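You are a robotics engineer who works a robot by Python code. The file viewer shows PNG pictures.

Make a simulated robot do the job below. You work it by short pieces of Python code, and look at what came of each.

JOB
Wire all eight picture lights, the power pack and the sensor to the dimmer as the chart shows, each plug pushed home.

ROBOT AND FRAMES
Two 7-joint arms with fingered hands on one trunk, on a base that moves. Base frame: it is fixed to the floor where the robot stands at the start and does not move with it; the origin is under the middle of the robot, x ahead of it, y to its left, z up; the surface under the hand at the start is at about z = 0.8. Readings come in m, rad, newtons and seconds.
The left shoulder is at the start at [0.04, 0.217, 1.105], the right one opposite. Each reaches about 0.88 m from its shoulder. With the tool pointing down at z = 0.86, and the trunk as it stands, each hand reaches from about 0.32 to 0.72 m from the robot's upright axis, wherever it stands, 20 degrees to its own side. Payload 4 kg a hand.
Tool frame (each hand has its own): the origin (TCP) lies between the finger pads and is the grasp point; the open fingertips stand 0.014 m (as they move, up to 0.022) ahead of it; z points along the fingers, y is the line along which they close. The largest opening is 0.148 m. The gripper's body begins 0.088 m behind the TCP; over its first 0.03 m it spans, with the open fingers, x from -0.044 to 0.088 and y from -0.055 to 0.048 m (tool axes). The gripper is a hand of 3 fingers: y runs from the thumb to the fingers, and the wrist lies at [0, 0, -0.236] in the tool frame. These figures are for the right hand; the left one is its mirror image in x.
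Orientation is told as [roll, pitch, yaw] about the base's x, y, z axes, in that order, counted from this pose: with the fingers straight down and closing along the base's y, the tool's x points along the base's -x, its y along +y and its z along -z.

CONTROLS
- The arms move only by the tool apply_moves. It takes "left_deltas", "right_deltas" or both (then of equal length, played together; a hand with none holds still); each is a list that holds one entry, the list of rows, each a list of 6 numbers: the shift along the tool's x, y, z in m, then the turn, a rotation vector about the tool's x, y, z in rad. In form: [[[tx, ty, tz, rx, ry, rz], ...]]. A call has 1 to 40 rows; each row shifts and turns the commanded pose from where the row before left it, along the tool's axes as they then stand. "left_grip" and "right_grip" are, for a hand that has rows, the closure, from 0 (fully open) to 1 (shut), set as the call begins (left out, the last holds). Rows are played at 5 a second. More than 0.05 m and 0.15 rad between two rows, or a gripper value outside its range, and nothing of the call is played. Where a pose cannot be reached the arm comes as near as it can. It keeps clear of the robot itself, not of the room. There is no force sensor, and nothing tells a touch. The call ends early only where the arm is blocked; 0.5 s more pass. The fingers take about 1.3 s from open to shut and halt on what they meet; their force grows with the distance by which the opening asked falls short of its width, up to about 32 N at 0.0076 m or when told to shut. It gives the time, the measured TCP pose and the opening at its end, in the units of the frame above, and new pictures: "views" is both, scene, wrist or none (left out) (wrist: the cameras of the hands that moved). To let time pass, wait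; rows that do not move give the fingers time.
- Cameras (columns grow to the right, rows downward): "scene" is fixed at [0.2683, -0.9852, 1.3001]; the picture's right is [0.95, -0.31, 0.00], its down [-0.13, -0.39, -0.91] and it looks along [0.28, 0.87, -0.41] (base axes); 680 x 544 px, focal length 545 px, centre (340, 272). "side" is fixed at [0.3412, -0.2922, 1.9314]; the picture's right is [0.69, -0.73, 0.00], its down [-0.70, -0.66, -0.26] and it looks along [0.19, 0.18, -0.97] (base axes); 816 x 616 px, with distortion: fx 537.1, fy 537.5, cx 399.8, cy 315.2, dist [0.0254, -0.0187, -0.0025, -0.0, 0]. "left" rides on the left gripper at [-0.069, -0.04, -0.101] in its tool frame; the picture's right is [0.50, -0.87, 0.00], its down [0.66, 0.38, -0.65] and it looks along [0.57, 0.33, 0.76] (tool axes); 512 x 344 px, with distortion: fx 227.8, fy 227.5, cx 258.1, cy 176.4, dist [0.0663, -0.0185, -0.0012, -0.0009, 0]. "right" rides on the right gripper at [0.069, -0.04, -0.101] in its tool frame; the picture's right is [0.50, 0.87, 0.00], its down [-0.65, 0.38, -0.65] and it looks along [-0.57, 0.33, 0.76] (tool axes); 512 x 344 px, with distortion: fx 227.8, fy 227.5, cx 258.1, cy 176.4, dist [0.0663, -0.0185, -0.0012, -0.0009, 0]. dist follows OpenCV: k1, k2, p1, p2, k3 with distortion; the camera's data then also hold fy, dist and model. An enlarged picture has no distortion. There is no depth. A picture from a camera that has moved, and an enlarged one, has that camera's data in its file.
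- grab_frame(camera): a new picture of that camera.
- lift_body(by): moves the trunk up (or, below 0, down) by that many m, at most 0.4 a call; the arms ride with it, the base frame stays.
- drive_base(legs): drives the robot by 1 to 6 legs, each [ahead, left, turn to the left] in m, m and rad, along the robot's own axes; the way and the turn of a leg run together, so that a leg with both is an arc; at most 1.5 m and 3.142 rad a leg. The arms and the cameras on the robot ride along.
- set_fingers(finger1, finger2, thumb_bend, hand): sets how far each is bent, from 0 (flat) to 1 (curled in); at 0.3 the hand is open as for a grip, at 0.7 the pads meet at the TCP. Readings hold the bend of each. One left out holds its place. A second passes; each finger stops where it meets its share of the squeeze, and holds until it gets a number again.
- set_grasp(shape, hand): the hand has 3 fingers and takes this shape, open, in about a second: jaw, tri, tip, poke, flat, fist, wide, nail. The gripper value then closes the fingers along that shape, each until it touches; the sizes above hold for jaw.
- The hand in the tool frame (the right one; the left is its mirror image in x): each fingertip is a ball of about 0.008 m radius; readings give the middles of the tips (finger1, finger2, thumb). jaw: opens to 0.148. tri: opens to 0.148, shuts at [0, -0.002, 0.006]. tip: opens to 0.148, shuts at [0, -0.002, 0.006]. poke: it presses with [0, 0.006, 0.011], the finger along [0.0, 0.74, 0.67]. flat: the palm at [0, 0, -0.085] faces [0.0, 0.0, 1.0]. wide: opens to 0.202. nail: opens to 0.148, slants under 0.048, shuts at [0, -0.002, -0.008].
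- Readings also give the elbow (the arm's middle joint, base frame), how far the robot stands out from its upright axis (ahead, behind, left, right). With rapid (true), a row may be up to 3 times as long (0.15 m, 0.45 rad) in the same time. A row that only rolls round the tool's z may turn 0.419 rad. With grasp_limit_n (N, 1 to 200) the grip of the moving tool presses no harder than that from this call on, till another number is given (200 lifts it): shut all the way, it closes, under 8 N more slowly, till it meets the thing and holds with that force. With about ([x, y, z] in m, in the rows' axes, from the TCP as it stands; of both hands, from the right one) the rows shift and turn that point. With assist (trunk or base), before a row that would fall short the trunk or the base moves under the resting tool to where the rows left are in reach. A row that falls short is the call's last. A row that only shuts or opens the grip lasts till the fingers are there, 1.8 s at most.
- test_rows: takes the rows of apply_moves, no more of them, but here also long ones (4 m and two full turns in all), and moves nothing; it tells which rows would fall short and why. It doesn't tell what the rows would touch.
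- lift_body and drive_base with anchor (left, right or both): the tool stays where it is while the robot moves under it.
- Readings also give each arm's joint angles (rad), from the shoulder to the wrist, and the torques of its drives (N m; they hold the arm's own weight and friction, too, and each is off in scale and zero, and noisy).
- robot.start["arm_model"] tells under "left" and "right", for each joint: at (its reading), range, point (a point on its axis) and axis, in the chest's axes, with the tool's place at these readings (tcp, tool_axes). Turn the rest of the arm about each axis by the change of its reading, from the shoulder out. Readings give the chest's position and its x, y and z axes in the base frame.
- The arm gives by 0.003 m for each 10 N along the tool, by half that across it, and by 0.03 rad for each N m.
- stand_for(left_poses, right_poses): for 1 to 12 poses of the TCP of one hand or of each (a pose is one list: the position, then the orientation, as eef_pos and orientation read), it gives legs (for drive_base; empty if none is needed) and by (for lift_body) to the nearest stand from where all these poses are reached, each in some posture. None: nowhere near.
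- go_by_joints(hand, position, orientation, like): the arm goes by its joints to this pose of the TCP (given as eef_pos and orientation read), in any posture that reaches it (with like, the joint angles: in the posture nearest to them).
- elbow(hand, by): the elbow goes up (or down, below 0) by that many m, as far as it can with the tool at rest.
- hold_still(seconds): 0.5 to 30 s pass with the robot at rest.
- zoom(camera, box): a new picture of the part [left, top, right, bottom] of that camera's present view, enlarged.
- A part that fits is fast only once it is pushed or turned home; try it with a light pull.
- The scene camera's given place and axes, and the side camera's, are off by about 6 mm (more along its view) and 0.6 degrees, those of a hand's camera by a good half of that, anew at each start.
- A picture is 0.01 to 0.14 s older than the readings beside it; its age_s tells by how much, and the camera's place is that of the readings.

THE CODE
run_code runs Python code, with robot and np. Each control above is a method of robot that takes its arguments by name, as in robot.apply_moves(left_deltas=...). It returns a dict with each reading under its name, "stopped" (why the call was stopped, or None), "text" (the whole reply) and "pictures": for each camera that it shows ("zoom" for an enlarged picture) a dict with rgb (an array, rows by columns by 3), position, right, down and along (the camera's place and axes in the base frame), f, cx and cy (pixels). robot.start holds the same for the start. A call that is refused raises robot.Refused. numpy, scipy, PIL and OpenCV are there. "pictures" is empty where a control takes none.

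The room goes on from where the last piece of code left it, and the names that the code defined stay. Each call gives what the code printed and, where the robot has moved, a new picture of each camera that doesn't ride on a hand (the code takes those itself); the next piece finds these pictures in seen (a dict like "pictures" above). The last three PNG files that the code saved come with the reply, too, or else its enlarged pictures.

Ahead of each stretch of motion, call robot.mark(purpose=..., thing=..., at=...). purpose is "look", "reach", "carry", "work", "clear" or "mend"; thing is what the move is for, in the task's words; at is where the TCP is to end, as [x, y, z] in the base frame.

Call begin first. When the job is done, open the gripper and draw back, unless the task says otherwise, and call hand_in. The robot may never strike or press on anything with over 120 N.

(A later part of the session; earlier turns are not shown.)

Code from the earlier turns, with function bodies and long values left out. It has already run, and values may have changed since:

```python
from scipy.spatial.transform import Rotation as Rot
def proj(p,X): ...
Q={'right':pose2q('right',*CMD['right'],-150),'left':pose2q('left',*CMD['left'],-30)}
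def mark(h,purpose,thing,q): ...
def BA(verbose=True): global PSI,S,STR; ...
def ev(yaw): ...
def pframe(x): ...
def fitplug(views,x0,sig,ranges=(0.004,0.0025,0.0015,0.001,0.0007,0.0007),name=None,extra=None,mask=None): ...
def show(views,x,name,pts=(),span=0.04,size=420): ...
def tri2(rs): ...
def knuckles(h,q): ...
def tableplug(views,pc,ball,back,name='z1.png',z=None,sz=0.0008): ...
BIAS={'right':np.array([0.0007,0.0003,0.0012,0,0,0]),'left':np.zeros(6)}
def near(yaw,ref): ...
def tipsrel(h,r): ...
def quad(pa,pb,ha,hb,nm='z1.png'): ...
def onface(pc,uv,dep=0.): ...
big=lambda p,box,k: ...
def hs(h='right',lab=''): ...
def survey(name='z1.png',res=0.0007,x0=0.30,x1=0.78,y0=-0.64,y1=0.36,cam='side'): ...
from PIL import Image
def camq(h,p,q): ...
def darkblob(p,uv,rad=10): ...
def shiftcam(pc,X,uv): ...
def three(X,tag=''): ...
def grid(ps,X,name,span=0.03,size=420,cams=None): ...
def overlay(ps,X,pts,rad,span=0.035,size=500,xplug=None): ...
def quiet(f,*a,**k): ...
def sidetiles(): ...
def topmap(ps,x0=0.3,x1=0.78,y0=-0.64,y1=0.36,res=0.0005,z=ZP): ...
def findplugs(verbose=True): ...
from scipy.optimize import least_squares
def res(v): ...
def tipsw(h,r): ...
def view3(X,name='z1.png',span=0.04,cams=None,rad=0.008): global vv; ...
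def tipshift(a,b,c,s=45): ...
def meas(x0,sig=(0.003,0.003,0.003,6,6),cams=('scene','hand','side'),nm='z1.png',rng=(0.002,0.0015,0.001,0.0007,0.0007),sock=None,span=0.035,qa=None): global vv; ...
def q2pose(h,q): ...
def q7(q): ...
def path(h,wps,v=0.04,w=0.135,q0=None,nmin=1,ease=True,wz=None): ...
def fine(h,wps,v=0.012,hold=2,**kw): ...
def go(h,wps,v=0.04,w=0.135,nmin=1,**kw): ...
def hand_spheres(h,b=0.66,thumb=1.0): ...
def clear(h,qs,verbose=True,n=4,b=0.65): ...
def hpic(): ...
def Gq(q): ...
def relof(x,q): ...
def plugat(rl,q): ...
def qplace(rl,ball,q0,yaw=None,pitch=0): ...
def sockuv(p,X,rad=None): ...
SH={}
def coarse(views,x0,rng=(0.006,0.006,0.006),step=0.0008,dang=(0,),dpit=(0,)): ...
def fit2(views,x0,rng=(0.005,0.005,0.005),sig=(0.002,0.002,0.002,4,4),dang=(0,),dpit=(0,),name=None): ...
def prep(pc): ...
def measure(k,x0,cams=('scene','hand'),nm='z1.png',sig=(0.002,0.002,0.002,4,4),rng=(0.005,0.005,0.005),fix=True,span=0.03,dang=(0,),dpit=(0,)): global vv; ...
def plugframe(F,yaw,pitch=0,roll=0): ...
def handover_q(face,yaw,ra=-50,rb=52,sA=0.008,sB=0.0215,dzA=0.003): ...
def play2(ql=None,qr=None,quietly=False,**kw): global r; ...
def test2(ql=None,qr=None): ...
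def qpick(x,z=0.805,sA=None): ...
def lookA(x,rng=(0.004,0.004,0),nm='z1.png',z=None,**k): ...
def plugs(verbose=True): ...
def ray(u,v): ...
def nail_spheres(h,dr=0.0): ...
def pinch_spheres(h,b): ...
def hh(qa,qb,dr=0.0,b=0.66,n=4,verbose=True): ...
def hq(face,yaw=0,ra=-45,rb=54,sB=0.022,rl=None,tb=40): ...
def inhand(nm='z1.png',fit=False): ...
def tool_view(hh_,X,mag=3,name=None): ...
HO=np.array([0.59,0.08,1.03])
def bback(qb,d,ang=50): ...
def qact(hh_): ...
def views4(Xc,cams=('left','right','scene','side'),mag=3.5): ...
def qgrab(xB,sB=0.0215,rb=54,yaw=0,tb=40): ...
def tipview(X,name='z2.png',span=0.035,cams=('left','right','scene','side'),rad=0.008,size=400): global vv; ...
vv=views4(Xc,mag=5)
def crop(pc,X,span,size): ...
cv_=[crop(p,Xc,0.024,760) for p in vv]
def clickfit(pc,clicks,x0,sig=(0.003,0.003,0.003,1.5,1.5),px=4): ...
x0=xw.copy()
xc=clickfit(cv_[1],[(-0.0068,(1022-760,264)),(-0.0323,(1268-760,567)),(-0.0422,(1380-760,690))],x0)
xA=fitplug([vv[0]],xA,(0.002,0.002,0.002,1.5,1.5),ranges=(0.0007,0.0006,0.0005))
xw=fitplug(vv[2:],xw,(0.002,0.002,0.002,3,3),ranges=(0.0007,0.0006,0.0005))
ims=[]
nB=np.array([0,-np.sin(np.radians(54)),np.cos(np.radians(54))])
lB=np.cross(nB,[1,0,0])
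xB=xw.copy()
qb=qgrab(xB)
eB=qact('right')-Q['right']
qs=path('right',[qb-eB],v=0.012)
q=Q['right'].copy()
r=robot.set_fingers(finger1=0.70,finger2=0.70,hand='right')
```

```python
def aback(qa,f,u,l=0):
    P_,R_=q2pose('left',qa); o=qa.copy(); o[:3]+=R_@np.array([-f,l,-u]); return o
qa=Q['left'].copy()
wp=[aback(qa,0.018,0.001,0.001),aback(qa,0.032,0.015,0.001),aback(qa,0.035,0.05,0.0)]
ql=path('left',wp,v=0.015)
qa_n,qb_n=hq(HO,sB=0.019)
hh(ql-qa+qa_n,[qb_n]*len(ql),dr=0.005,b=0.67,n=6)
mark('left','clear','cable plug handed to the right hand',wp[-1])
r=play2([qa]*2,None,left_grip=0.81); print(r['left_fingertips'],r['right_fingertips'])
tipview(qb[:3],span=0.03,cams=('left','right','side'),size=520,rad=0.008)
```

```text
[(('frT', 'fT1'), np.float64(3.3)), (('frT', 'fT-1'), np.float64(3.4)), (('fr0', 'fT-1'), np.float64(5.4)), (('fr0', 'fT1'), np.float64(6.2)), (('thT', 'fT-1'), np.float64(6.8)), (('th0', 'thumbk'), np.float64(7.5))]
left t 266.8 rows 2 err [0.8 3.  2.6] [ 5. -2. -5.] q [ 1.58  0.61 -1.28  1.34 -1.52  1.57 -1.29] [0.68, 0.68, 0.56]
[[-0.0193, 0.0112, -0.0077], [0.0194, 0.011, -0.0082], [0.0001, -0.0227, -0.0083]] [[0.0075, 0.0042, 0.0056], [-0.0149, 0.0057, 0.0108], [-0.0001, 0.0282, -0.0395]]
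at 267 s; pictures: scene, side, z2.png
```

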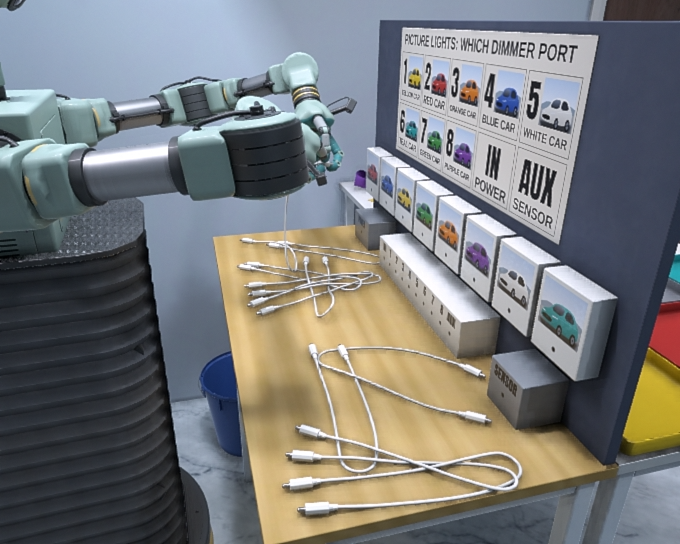

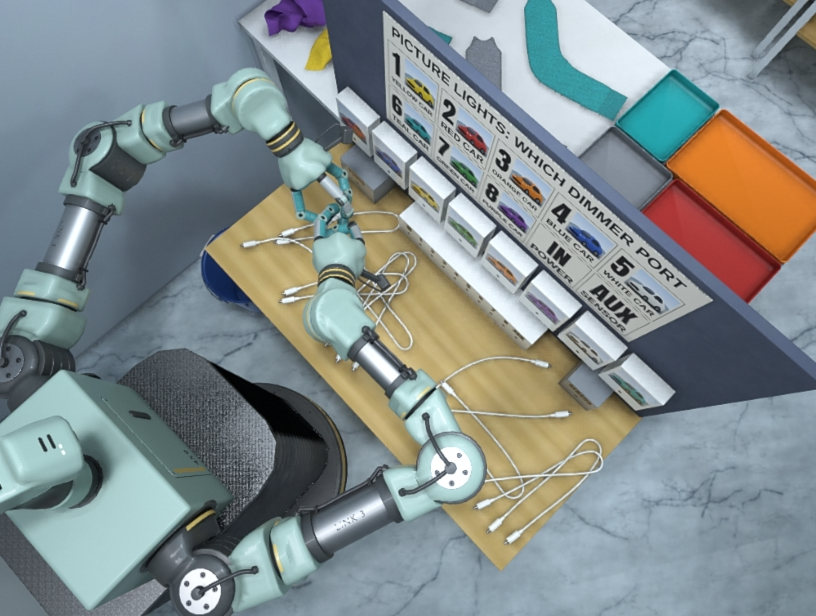

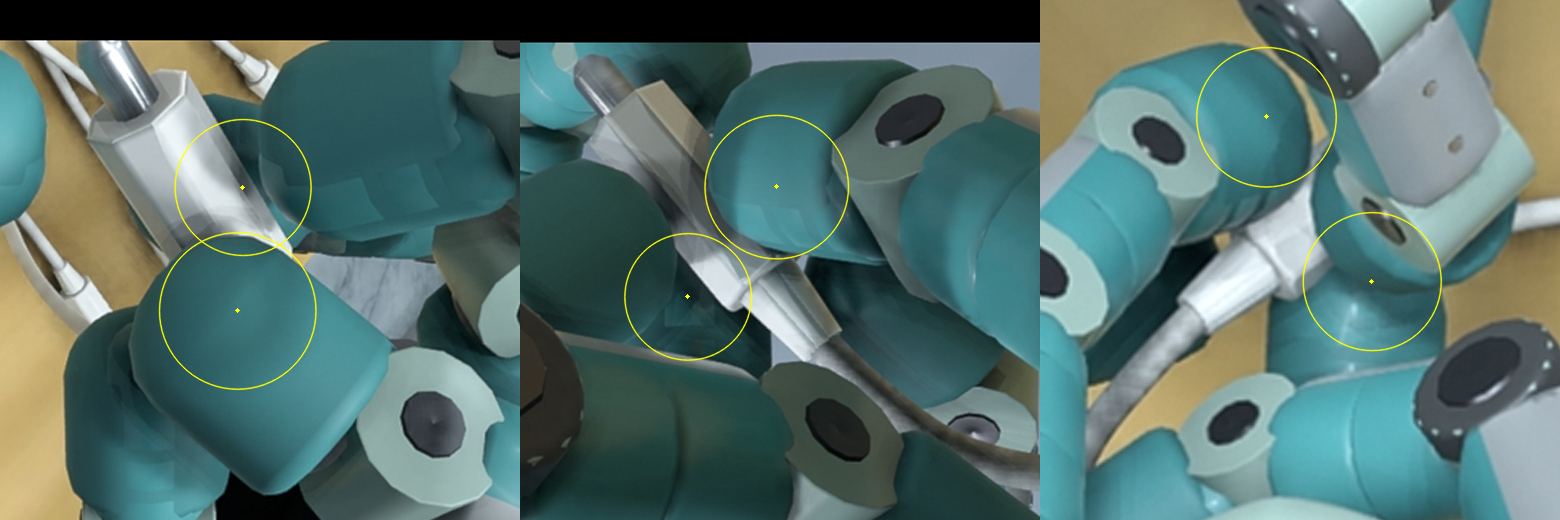

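```python
r=play2(ql,None); print(r['left_fingertips'],r['right_fingertips'])
Xc=qb[:3]+[0.008,0,0]
vv=views4(Xc,mag=3.5)
x=xw.copy(); x[:3]+=0.002*lB
x=fit2(vv[1:],x,(0.004,0.004,0.004),(0.002,0.002,0.002,5,5),dang=(-12,-6,0,6),dpit=(-18,-12,-6,0,6)); show(vv,x,'z1.png',span=0.035,size=400); print(relof(x,qact('right')))
```

```text
left t 268.8 rows 6 err [1.3 1.6 2.5] [ 7. -2. -5.] q [ 1.68  0.56 -1.32  1.06 -1.51  1.75 -1.54] [0.68, 0.68, 0.56]
[[-0.0193, 0.0112, -0.0077], [0.0194, 0.011, -0.0082], [0.0001, -0.0227, -0.0083]] [[0.0075, 0.0042, 0.0056], [-0.0149, 0.0057, 0.0108], [-0.0001, 0.0282, -0.0395]]
plug [0.5988 0.0786 1.0305] yaw -0.9 pitch 8.1 sd [0.4 0.5 0.5 1.2 1.1] n [(32, 0.23), (18, 0.51), (54, 0.14)]
(array([-0.0003, -0.0117,  0.0227]), array([ 0.1228, -0.7135,  0.6898]))
at 269 s; pictures: scene, side, z1.png
```

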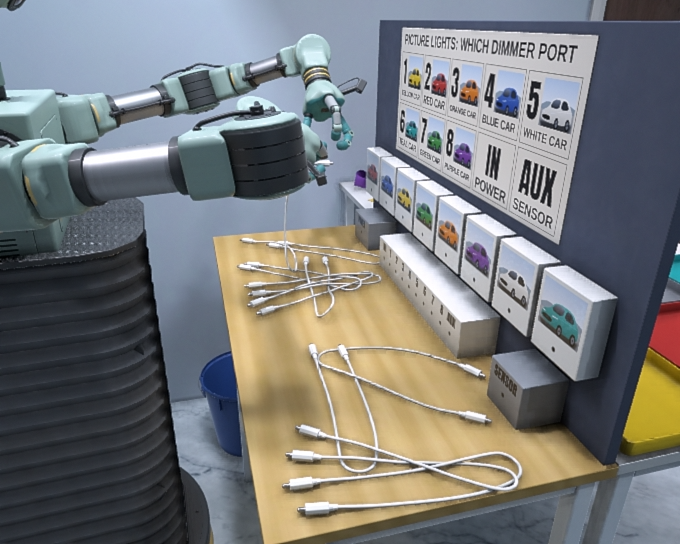

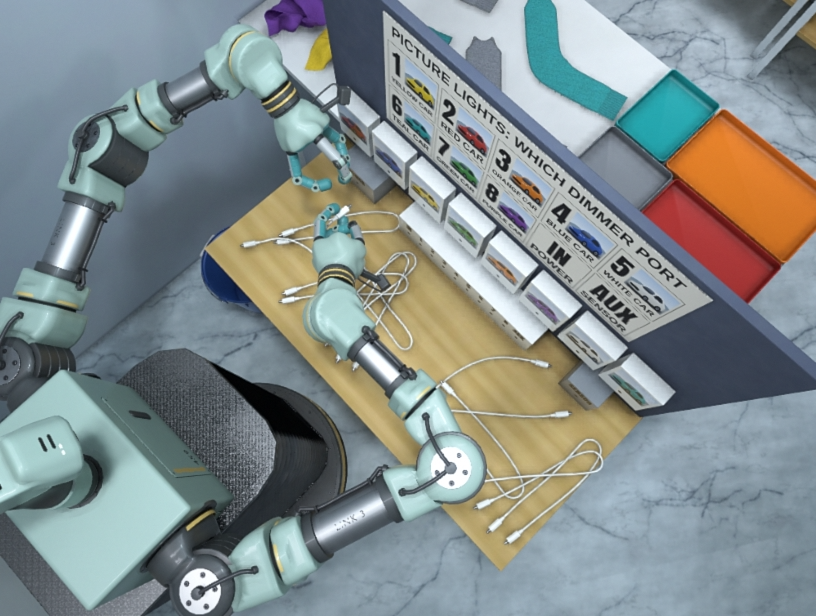

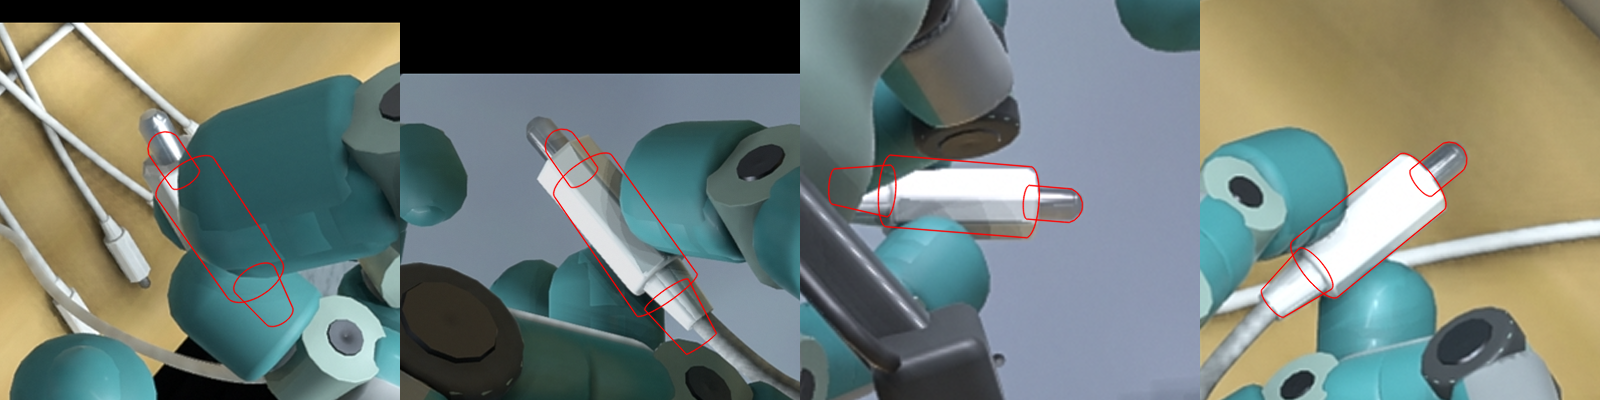

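```python
def shifted(p,d): o=dict(p); o['position']=p['position']+np.array(d); return o
x=x.copy(); x[4]=0; x[2]=1.031
xw=fit2(vv[2:],x,(0.002,0.002,0.002),(0.002,0.002,0.002,5,5),dang=(-3,0,3),dpit=(-6,-3,0,3))
x0=xw.copy(); x0[0]+=0.004
xB=fit2([vv[1]],x0,(0.002,0.002,0.002),(0.0015,0.0015,0.0015,1.5,1.5))
ims=[]
for p,x in zip(vv[1:],(xB,xw,xw)):
    show([p],x,'z1.png',span=0.032,size=500); ims.append(np.array(Image.open('z1.png').convert('RGB')))
Image.fromarray(np.hstack(ims)).save('z1.png')
rl=relof(xB,qact('right')); print(rl)
```

```text
plug [0.5991 0.0782 1.0312] yaw -4.7 pitch 0.9 sd [0.5 0.5 0.7 1.4 2. ] n [(24, 0.14), (54, 0.15)]
plug [0.6026 0.0769 1.0317] yaw -4.7 pitch 1.7 sd [0.5 1.3 0.4 1.5 1. ] n [(43, 0.09)]
(array([-0.0002, -0.016 ,  0.0235]), array([ 0.072 , -0.7946,  0.6029]))
at 269 s; pictures: z1.png
```

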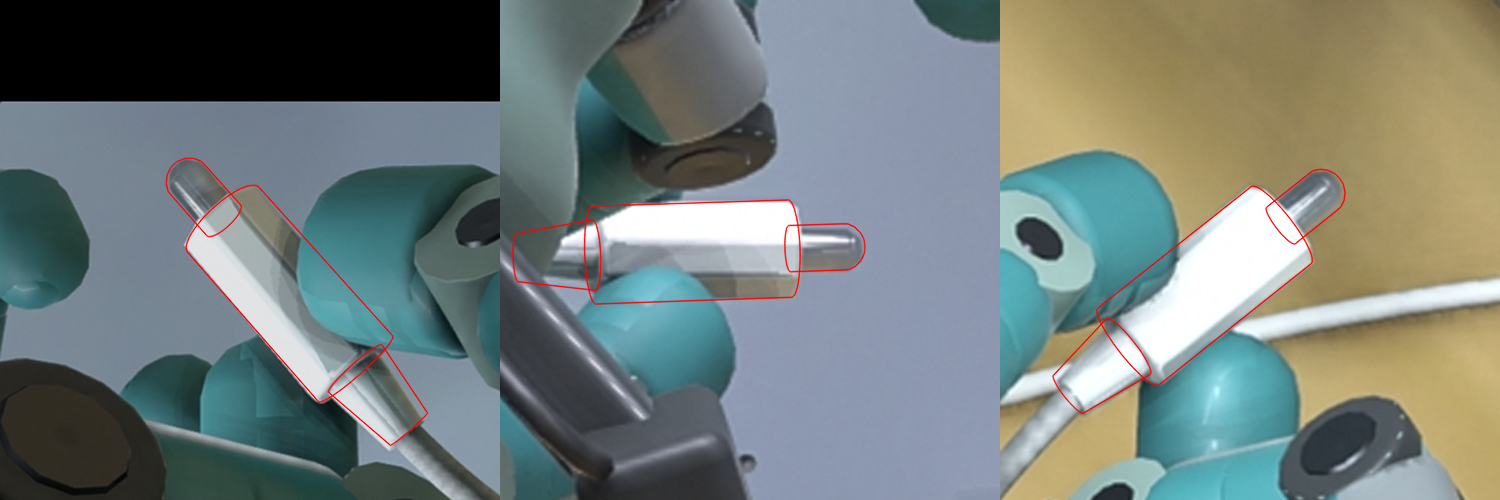

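```python
h='right'
def qins(k,depth,rl,roll=0,lat=0,up=0):
    """actual pose that puts the ball at this depth (+ = inside) on the socket axis"""
    q=np.array([0,0,0,360+PSI,40,roll,180],float)
    def rs(v):
        q[3:5]=v; return (q2pose('right',q)[1]@rl[1]-ev(PSI))[1:]
    q[3:5]=least_squares(rs,q[3:5].copy()).x
    P_,R_=q2pose('right',q); q[:3]=S[k]+depth*ev(PSI)+lat*ev(PSI+90)+[0,0,up]-(P_+R_@rl[0]); return q
for ro in (0,15,30):
    q=qins('IN',0.0068,rl,ro); print(ro,q.round(3)); clear('right',[q],n=5)
    qs=path('right',[qins('IN',-0.05,rl,ro,up=0.05),qins('IN',-0.01,rl,ro),q]); print(test2(None,qs)[:200])
PL=plugs()
```

```text
0 [  0.677   0.019   0.831 361.131  37.188   0.    180.   ]
clear [('thumbk', 'dimmer', 18), ('f10', 'dimmer', 20), ('f20', 'dimmer', 24), ('f10', 'table', 24), ('f20', 'table', 24)]
every row is in reach
15 [  0.677   0.019   0.83  361.277  38.296  15.    180.   ]
clear [('thumbk', 'dimmer', 16), ('f10', 'table', 18), ('f10', 'dimmer', 20), ('f11', 'table', 22), ('f20', 'dimmer', 24)]
every row is in reach
30 [  0.677   0.02    0.829 361.771  39.576  30.    180.   ]
clear [('f10', 'table', 10), ('f11', 'table', 11), ('thumbk', 'dimmer', 13), ('f10', 'dimmer', 20), ('f20', 'dimmer', 24)]
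every row is in reach
0 [0.4273 0.2779] 144.7
1 [0.5036 0.2333] 154.8
2 [0.4838 0.2299] 140.8
3 [0.704  0.2217] -122.8
4 [0.4134 0.1296] 153.0
5 [0.3969 0.1215] 144.3
6 [ 0.4665 -0.2368] -10.7
7 [ 0.5099 -0.2496] 88.1
8 [ 0.6932 -0.3972] -62.1
9 [ 0.3701 -0.4668] 156.0
10 [ 0.6461 -0.4893] -40.1
11 [ 0.3548 -0.5145] 172.6
12 [ 0.3633 -0.5529] 167.7
at 269 s; pictures: scene, side, z1.png
```

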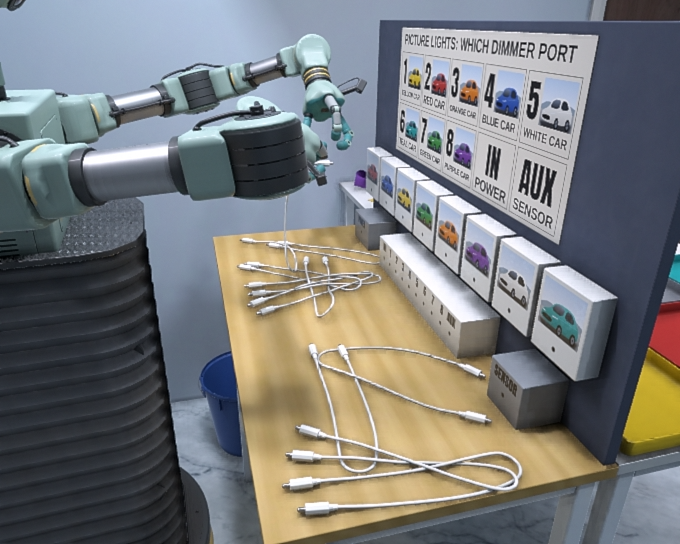

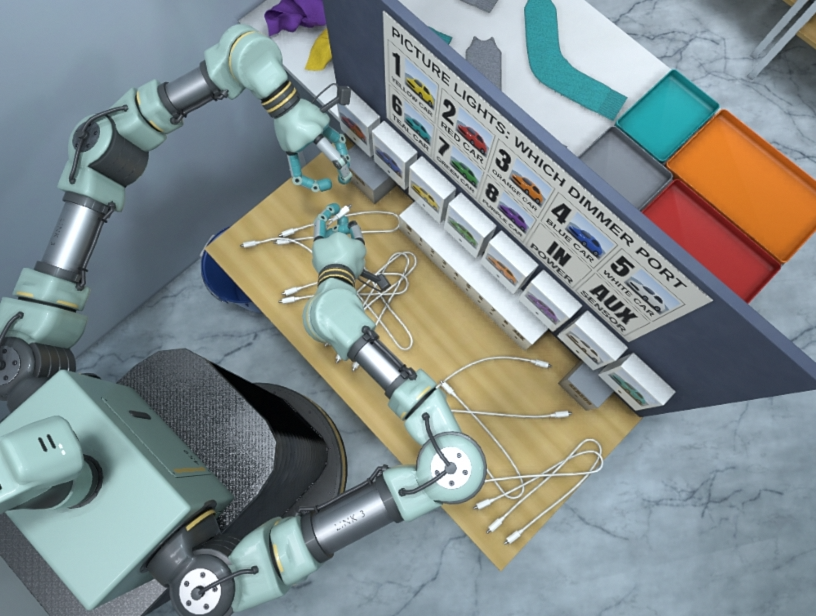

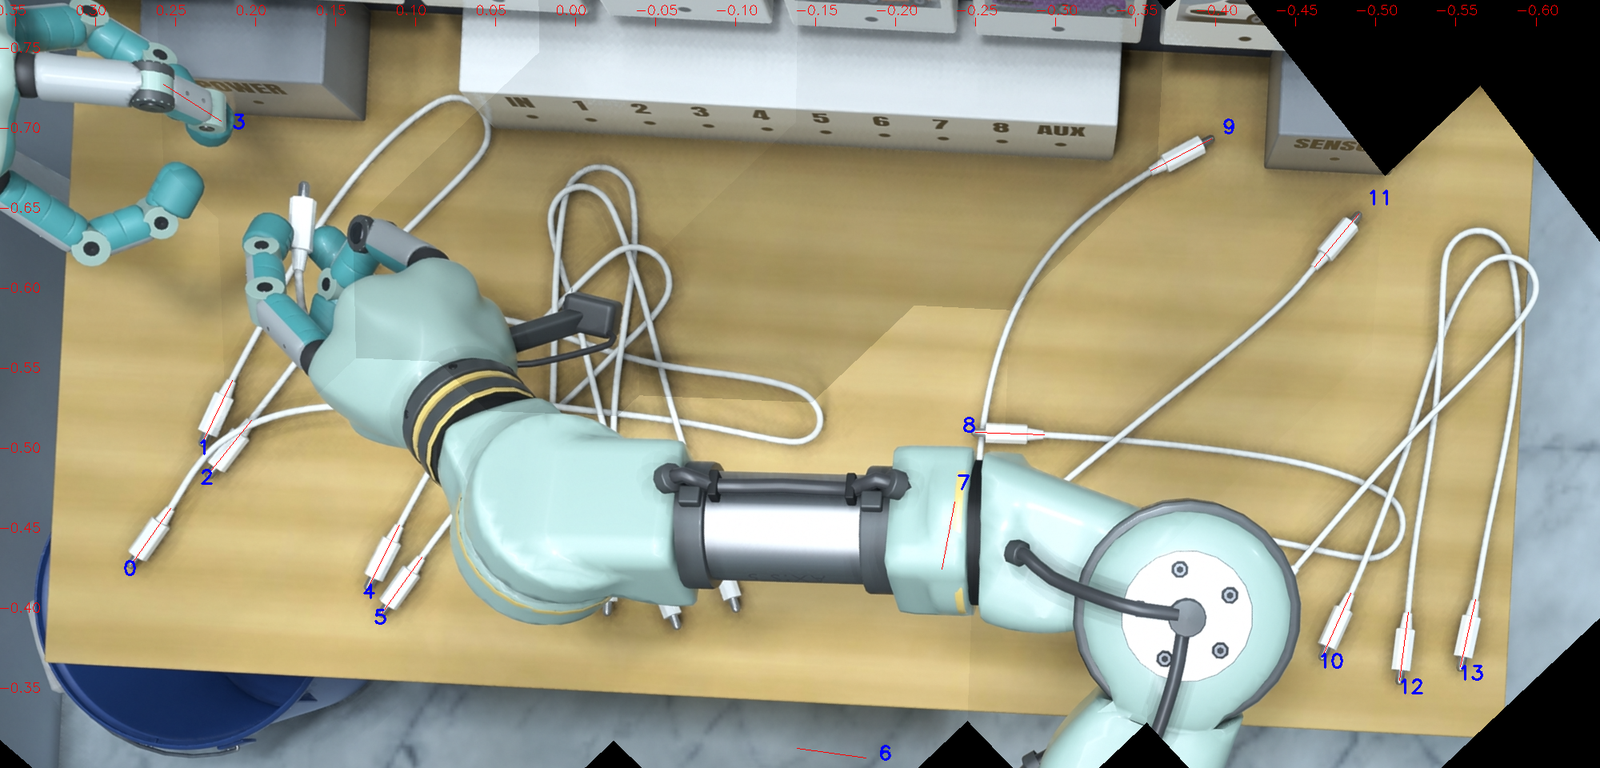

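```python
A2=PL[0].copy(); SA=0.0125
qp=qpick(A2,0.86); print(qp)
ql=path('left',[np.r_[0.56,0.22,1.03,140,-20,0,0],qp],v=0.035,w=0.125)
e0=np.array([0.002,0,0.002,0,0,0,0])*[-1,1,1,1,1,1,1]
qr=path('right',[qins('IN',-0.07,rl,30,lat=0.025,up=0.085),qins('IN',-0.028,rl,10,up=0.008),qins('IN',-0.013,rl,10)-BIAS['right']],v=0.025,w=0.1,nmin=len(ql)-3)
print(len(ql),len(qr)); print(test2(ql,qr)[:300]); clear('right',qr)
mark('right','carry','plug to dimmer port IN',qr[-1])
r=play2(ql,qr); print(r['right_fingertips'])
x=plugat(rl,Q['right']+BIAS['right']); x[4]*=-1
x=measure('IN',x,cams=('scene','hand','side'),dang=(-5,0,5),dpit=(-5,0,5))
```

```text
[  0.4397   0.2566   0.86   234.7453   0.       0.       0.    ]
23 20
every row is in reach
clear [('f10', 'table', 18), ('f11', 'table', 25), ('f20', 'table', 26), ('thumbk', 'dimmer', 35)]
left t 273.9 rows 23 err [-0.6  3.7  2.6] [-1.  1. -6.] q [ 1.51  0.94 -1.48  2.01 -2.24  1.98  1.38] [0.68, 0.68, 0.56]
right t 273.9 rows 23 err [-0.1  1.4  3.4] [ 2. -2.  1.] q [ 1.74  0.15 -2.1   1.5  -2.4   0.99  1.49] [0.7, 0.64, 1.0]
[[0.0075, 0.0042, 0.0056], [-0.0148, 0.005, 0.0099], [-0.0001, 0.0282, -0.0395]]
scene shift [0.1 0.1 0.3]; hand shift [-3.3  1.6  0.7]; side shift [9.3 0.1 1.8]; plug [0.683  0.0226 0.831 ] yaw -2.3 pitch 4.5 sd [0.4 0.8 0.7 2.3 2.5] n [(24, 0.16), (53, 0.17), (7, 0.2)]
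ball rel socket mm (depth,left,up) [-16.4   1.4   0.5] yaw err 0.7 pitch 4.5
at 274 s; pictures: scene, side, z1.png
```

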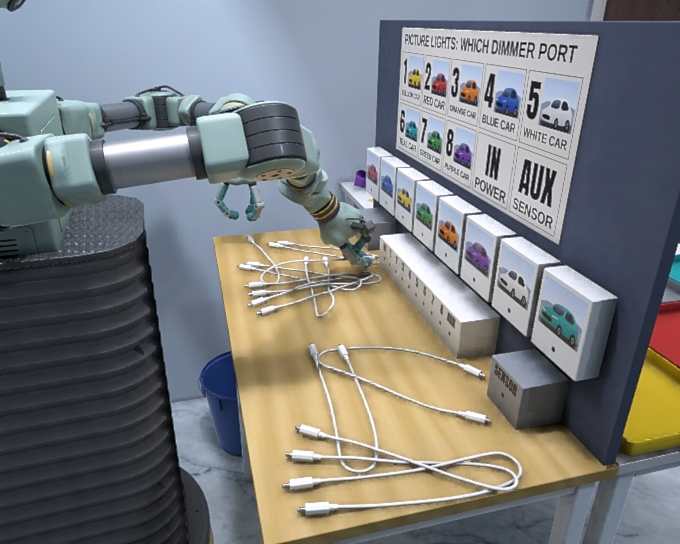

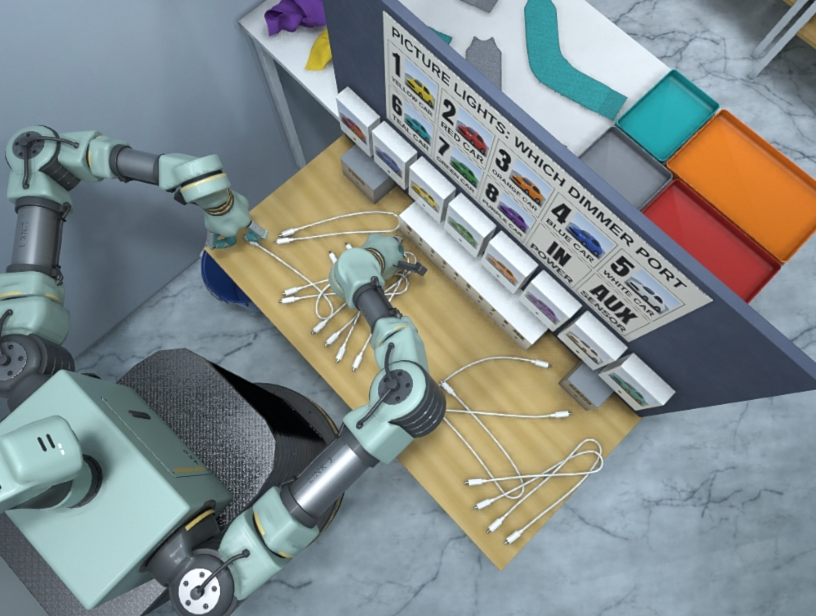

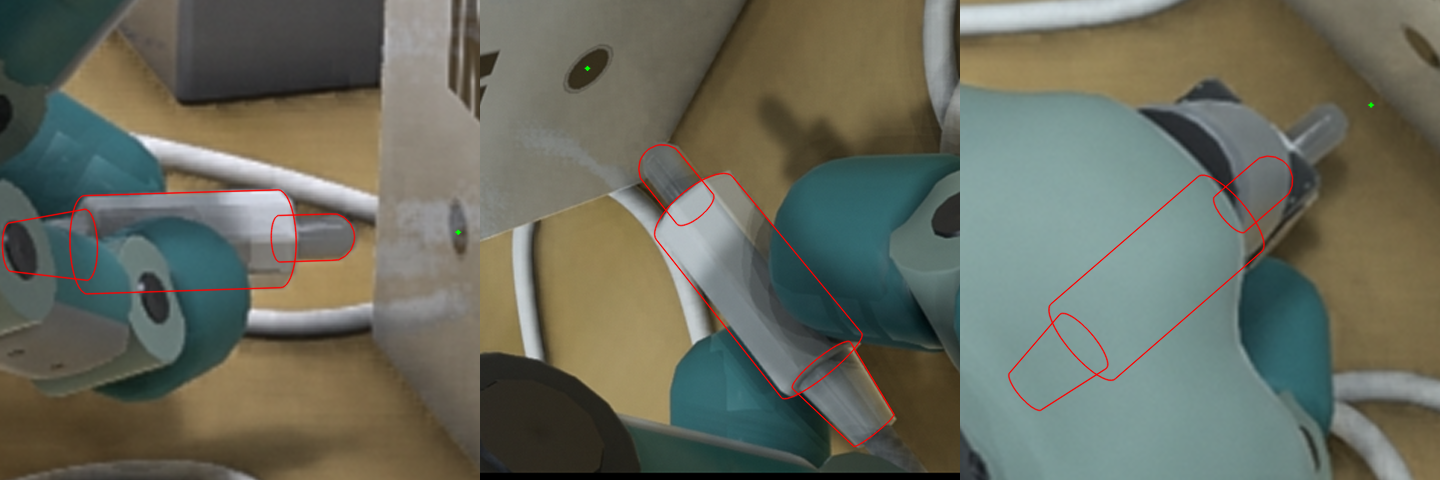

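```python
SH.pop('side',None)
x=measure('IN',x,cams=('scene','hand'),rng=(0.001,0.001,0.001))
def aim(k,x,depth,gain=1.0):
    """command that brings the measured plug x (at the present command) onto the axis"""
    rl_=relof(x,Q['right']); q=qins(k,depth,rl_,Q['right'][5]); 
    q[3]=near(q[3],Q['right'][3])
    if gain!=1:
        q[3:5]=Q['right'][3:5]+gain*(q[3:5]-Q['right'][3:5]); P_,R_=q2pose('right',q); q[:3]+=S[k]+depth*ev(PSI)-(P_+R_@rl_[0])
    return q,rl_
q,rl_=aim('IN',x,-0.005); print(q-Q['right'])
qs=path('right',[q],v=0.008); r=play2(None,np.vstack([qs,qs[-1:]]))
x=plugat(rl_,Q['right']); x[4]*=-1
x=measure('IN',x,cams=('scene','hand'),rng=(0.002,0.002,0.002))
```

```text
scene shift [0.2 0.3 0.7]; hand shift [-3.3  1.6  0.7]; plug [0.6829 0.0224 0.8317] yaw -1.9 pitch 4.4 sd [0.4 0.9 0.8 2.3 2.5] n [(23, 0.17), (48, 0.11)]
ball rel socket mm (depth,left,up) [-16.6   1.1   1.1] yaw err 1.1 pitch 4.4
[ 0.0118 -0.0012 -0.0032 -0.3459  4.504   0.      0.    ]
right t 274.9 rows 3 err [ 1.1 -0.1  3.9] [-0. -3. -4.] q [ 1.73  0.13 -2.13  1.49 -2.53  0.99  1.6 ] [0.7, 0.64, 1.0]
scene shift [ 1.6 -0.   1. ]; hand shift [-2.7  1.9  1. ]; plug [0.6952 0.0216 0.8307] yaw -1.7 pitch 0.7 sd [0.5 0.9 0.8 2.3 2.4] n [(20, 0.32), (56, 0.13)]
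ball rel socket mm (depth,left,up) [-4.2  1.   0.1] yaw err 1.2 pitch 0.7
at 275 s; pictures: scene, side, z1.png
```

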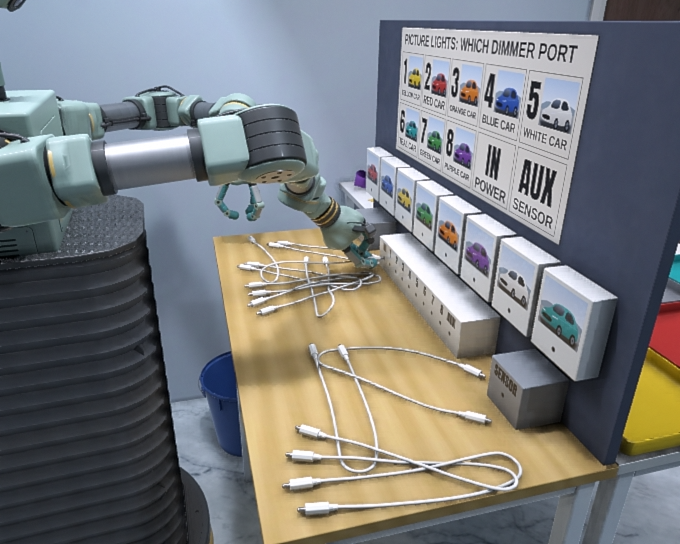

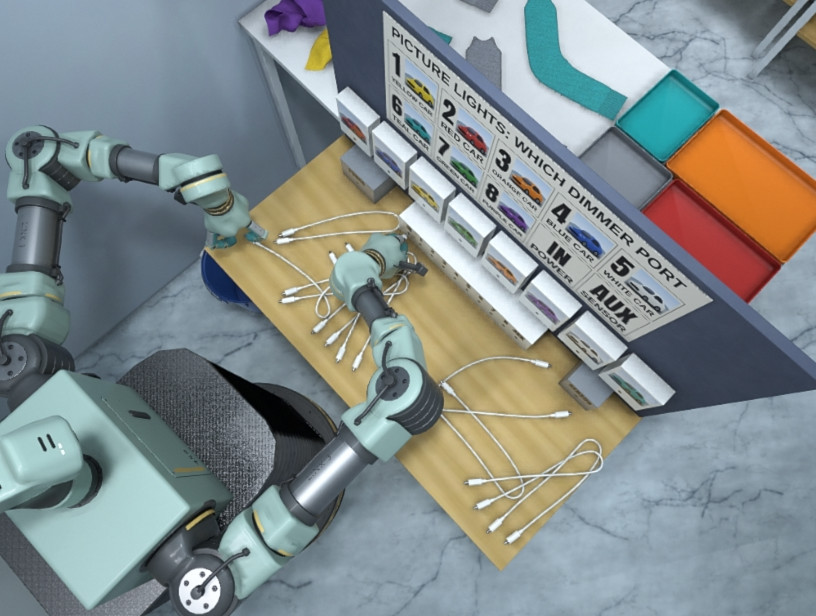

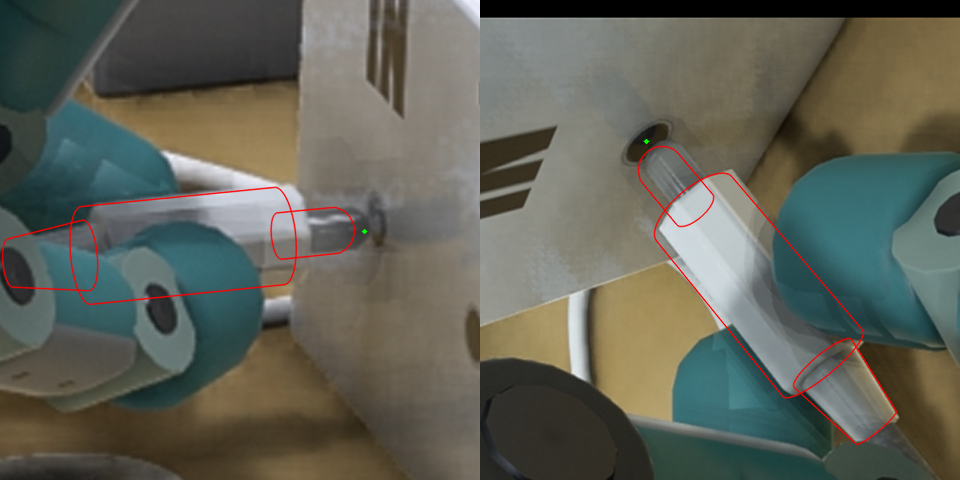

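```python
SH['scene']=np.array([0.00015,0.0002,0.0005]); SH['hand']=np.array([-0.0033,0.0016,0.0007])
x=plugat(rl_,Q['right']); x[4]*=-1
x=measure('IN',x,cams=('scene','hand'),rng=(0.002,0.002,0.002),fix=False)
q,rl_=aim('IN',x,0.0068,gain=0); print(q-Q['right'])
mark('right','work','push plug home in dimmer port IN',q)
tq0=np.array(r['right_joint torques'])
qm=q.copy(); qm[:3]-=0.009*ev(PSI)
qs=path('right',[qm,q],v=0.004); r=play2(None,np.vstack([qs,qs[-1:]])); print(r['right_fingertips'],np.array(r['right_joint torques'])-tq0)
x=plugat(rl_,Q['right']); x[4]*=-1
def look2(X,nm='z1.png',span=0.025,cams=('scene','right','side'),size=520):
    global vv
    vv=views4(X,cams,mag=4); Image.fromarray(np.hstack([crop(p,X,span,size)['rgb'] for p in vv])).save(nm)
look2(S['IN']-0.008*ev(PSI))
```

```text
plug [0.6948 0.0213 0.8295] yaw -2.8 pitch 0.8 sd [0.5 1.  1.  2.3 2.5] n [(21, 0.67), (54, 0.13)]
ball rel socket mm (depth,left,up) [-4.6  0.7 -1. ] yaw err 0.2 pitch 0.8
[ 0.0113 -0.0013  0.001   0.      0.      0.      0.    ]
right t 276.2 rows 5 err [-2.4  1.5  3.9] [-9. -5. -4.] q [ 1.72  0.13 -2.13  1.45 -2.49  0.96  1.56] [0.7, 0.63, 1.0]
[[0.0056, 0.0063, 0.005], [-0.0163, 0.0076, 0.0101], [-0.0001, 0.0282, -0.0395]] [ 1.65  1.87 -0.09 -3.1  -0.65  0.02 -0.01]
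at 276 s; pictures: scene, side, z1.png
```

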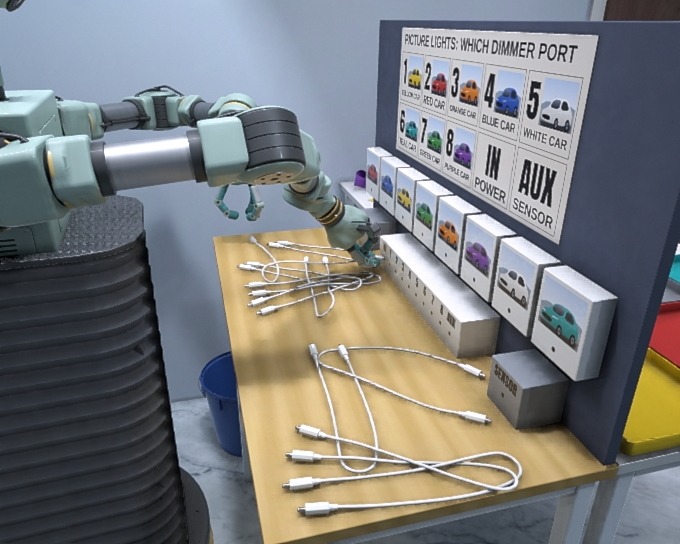

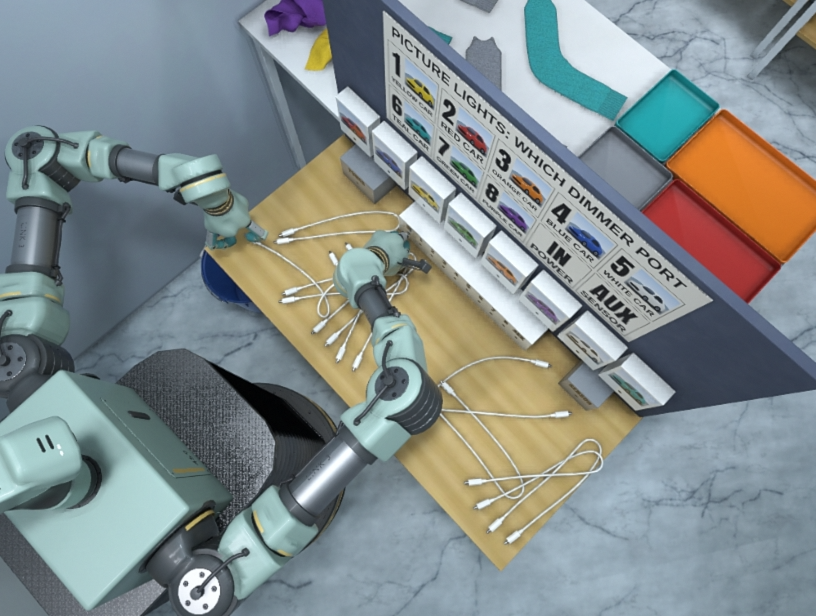

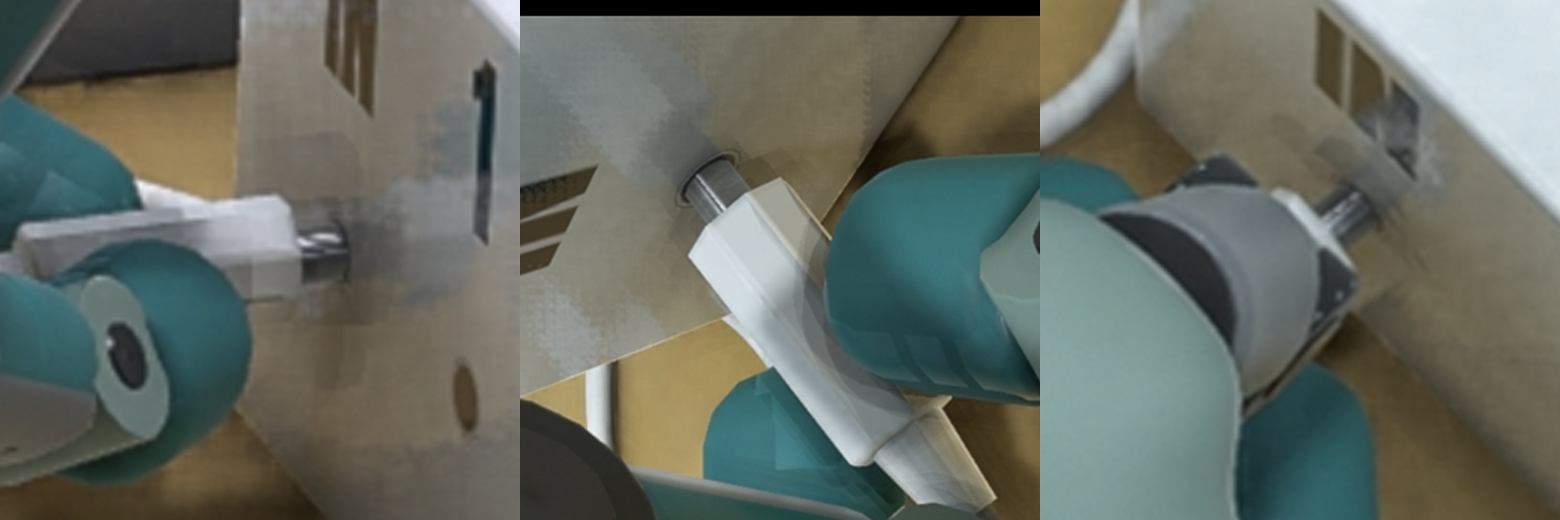

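```python
AM=robot.start['arm_model']; print(type(AM),AM['right'] if isinstance(AM,dict) else AM)
```

```text
<class 'dict'> {'at': [1.90154, 0.91001, -1.27322, 2.0642, -2.11185, 2.53247, 1.83591], 'range': [[-1.15192, 2.96706], [-0.40143, 2.56563], [-2.56563, 2.56563], [0.03491, 2.51327], [-2.86234, 2.86234], [-2.86234, 2.86234], [-3.00197, 3.00197]], 'point': [[0.0353, -0.1454, 0.0011], [0.0353, -0.2156, 0.0012], [0.0988, -0.3021, 0.0233], [0.2655, -0.4862, 0.0909], [0.3135, -0.4196, 0.1362], [0.3642, -0.2513, 0.2054], [0.3646, -0.2513, 0.1504]], 'axis': [[0.0, -1.0, 0.0009], [0.3287, -0.0008, -0.9444], [0.5796, -0.7894, 0.2024], [-0.533, -0.1792, 0.8269], [0.2685, 0.891, 0.3662], [-0.2235, 0.8352, -0.5024], [0.0074, -0.0007, -1.0]], 'slides': [False, False, False, False, False, False, False], 'tcp': [0.366, -0.2515, -0.0303], 'tool_axes': [[-1.0, -0.0003, -0.0074], [-0.0003, 1.0, -0.0007], [0.0074, -0.0007, -1.0]]}
at 276 s; pictures: none, as the robot has not moved
```

```python
def fk(hh_,qj):
    A=AM[hh_]; R=np.eye(3); t=np.zeros(3); pts=[]; axs=[]
    for i in range(7):
        p=R@np.array(A['point'][i])+t; a=R@np.array(A['axis'][i]); pts.append(p); axs.append(a)
        Ri=Rot.from_rotvec(a*(qj[i]-A['at'][i])).as_matrix(); R=Ri@R; t=Ri@(t-p)+p
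    tcp=R@np.array(A['tcp'])+t
    return tcp,R@np.array(A['tool_axes']).T,np.array(pts),np.array(axs)
def force(hh_,r,tq0):
    tcp,_,pts,axs=fk(hh_,r[hh_+'_joint angles']); J=np.cross(axs,tcp-pts); w=np.array([1,1,1,1,3,3,3.])[:,None]
    F=np.linalg.lstsq(J*w,(np.array(r[hh_+'_joint torques'])-tq0)*w[:,0],rcond=None)[0]; return F.round(1)
print('push force',force('right',r,tq0))
q=Q['right'].copy(); q[:3]+=0.005*ev(PSI)
qs=path('right',[q],v=0.003); r=play2(None,np.vstack([qs,qs[-1:]])); print(r['right_fingertips'],force('right',r,tq0))
look2(S['IN']-0.008*ev(PSI))
```

```text
push force [ 7.2 -0.3 -0.5]
right t 277.4 rows 3 err [0.5 1.4 2. ] [-1. -5. -2.] q [ 1.71  0.13 -2.12  1.42 -2.48  0.95  1.54] [0.69, 0.65, 1.0]
[[0.0106, 0.0013, 0.007], [-0.0125, 0.007, 0.0103], [-0.0001, 0.0281, -0.0406]] [ 4.4 -1.5 -1.1]
at 277 s; pictures: scene, side, z1.png
```

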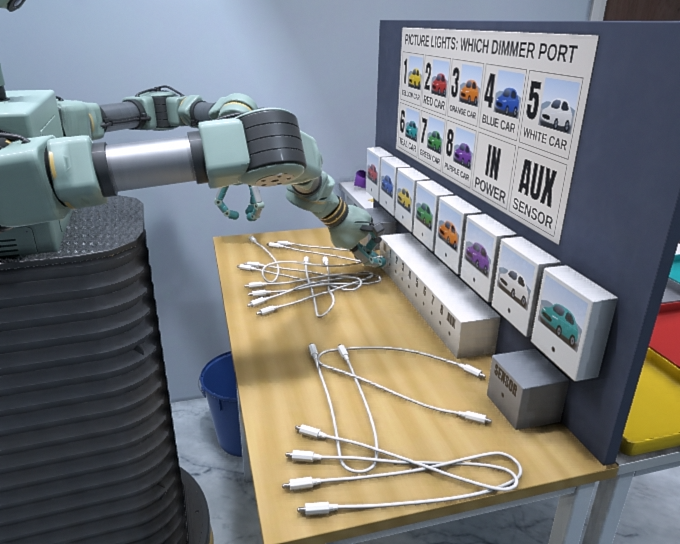

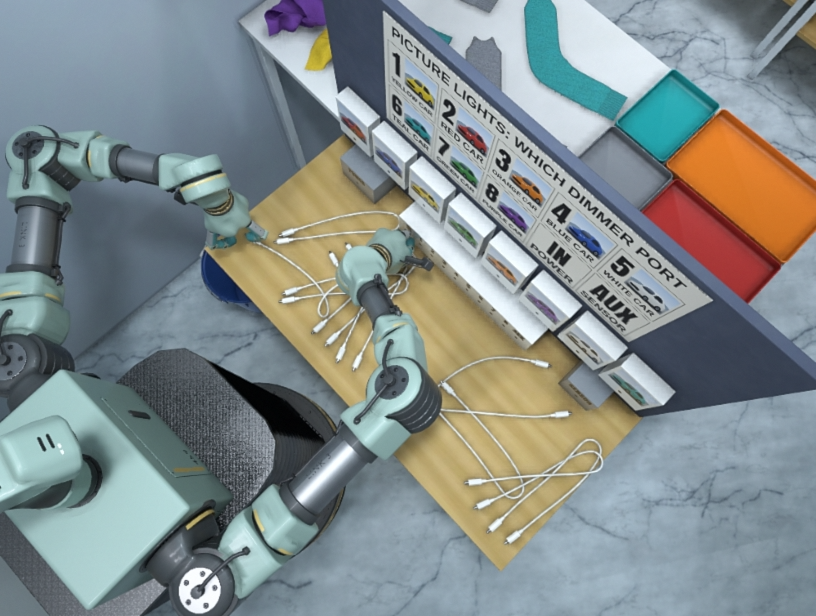

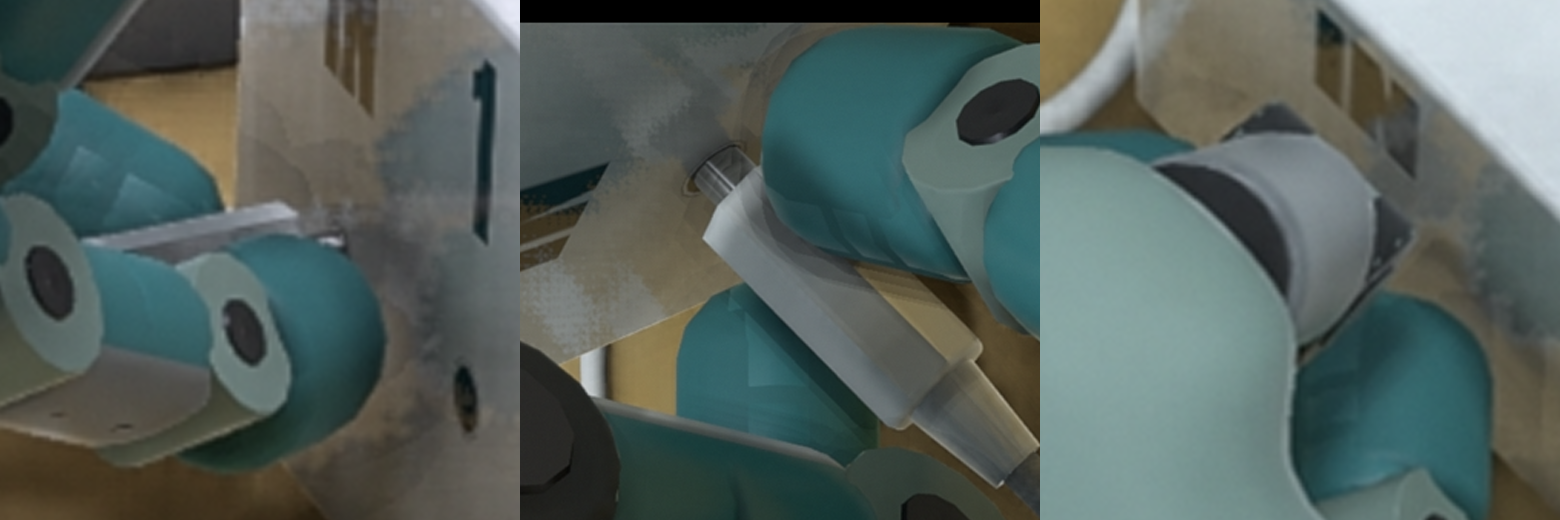

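```python
mark('right','mend','plug half in dimmer port IN',Q['right'])
q=Q['right'].copy(); q[:3]-=0.004*ev(PSI)
qs=path('right',[q],v=0.003); r=play2(None,np.vstack([qs,qs[-1:]])); print(r['right_fingertips'],force('right',r,tq0))
look2(S['IN']-0.012*ev(PSI))
```

```text
right t 278.2 rows 3 err [ 0.8 -0.8  2. ] [ 1. -4. -5.] q [ 1.71  0.13 -2.13  1.44 -2.5   0.96  1.56] [0.68, 0.64, 1.0]
[[0.0087, 0.007, 0.0062], [-0.0144, 0.0055, 0.01], [0.0, 0.0265, -0.0409]] [-2.9 -1.6  0.4]
at 278 s; pictures: scene, side, z1.png
```

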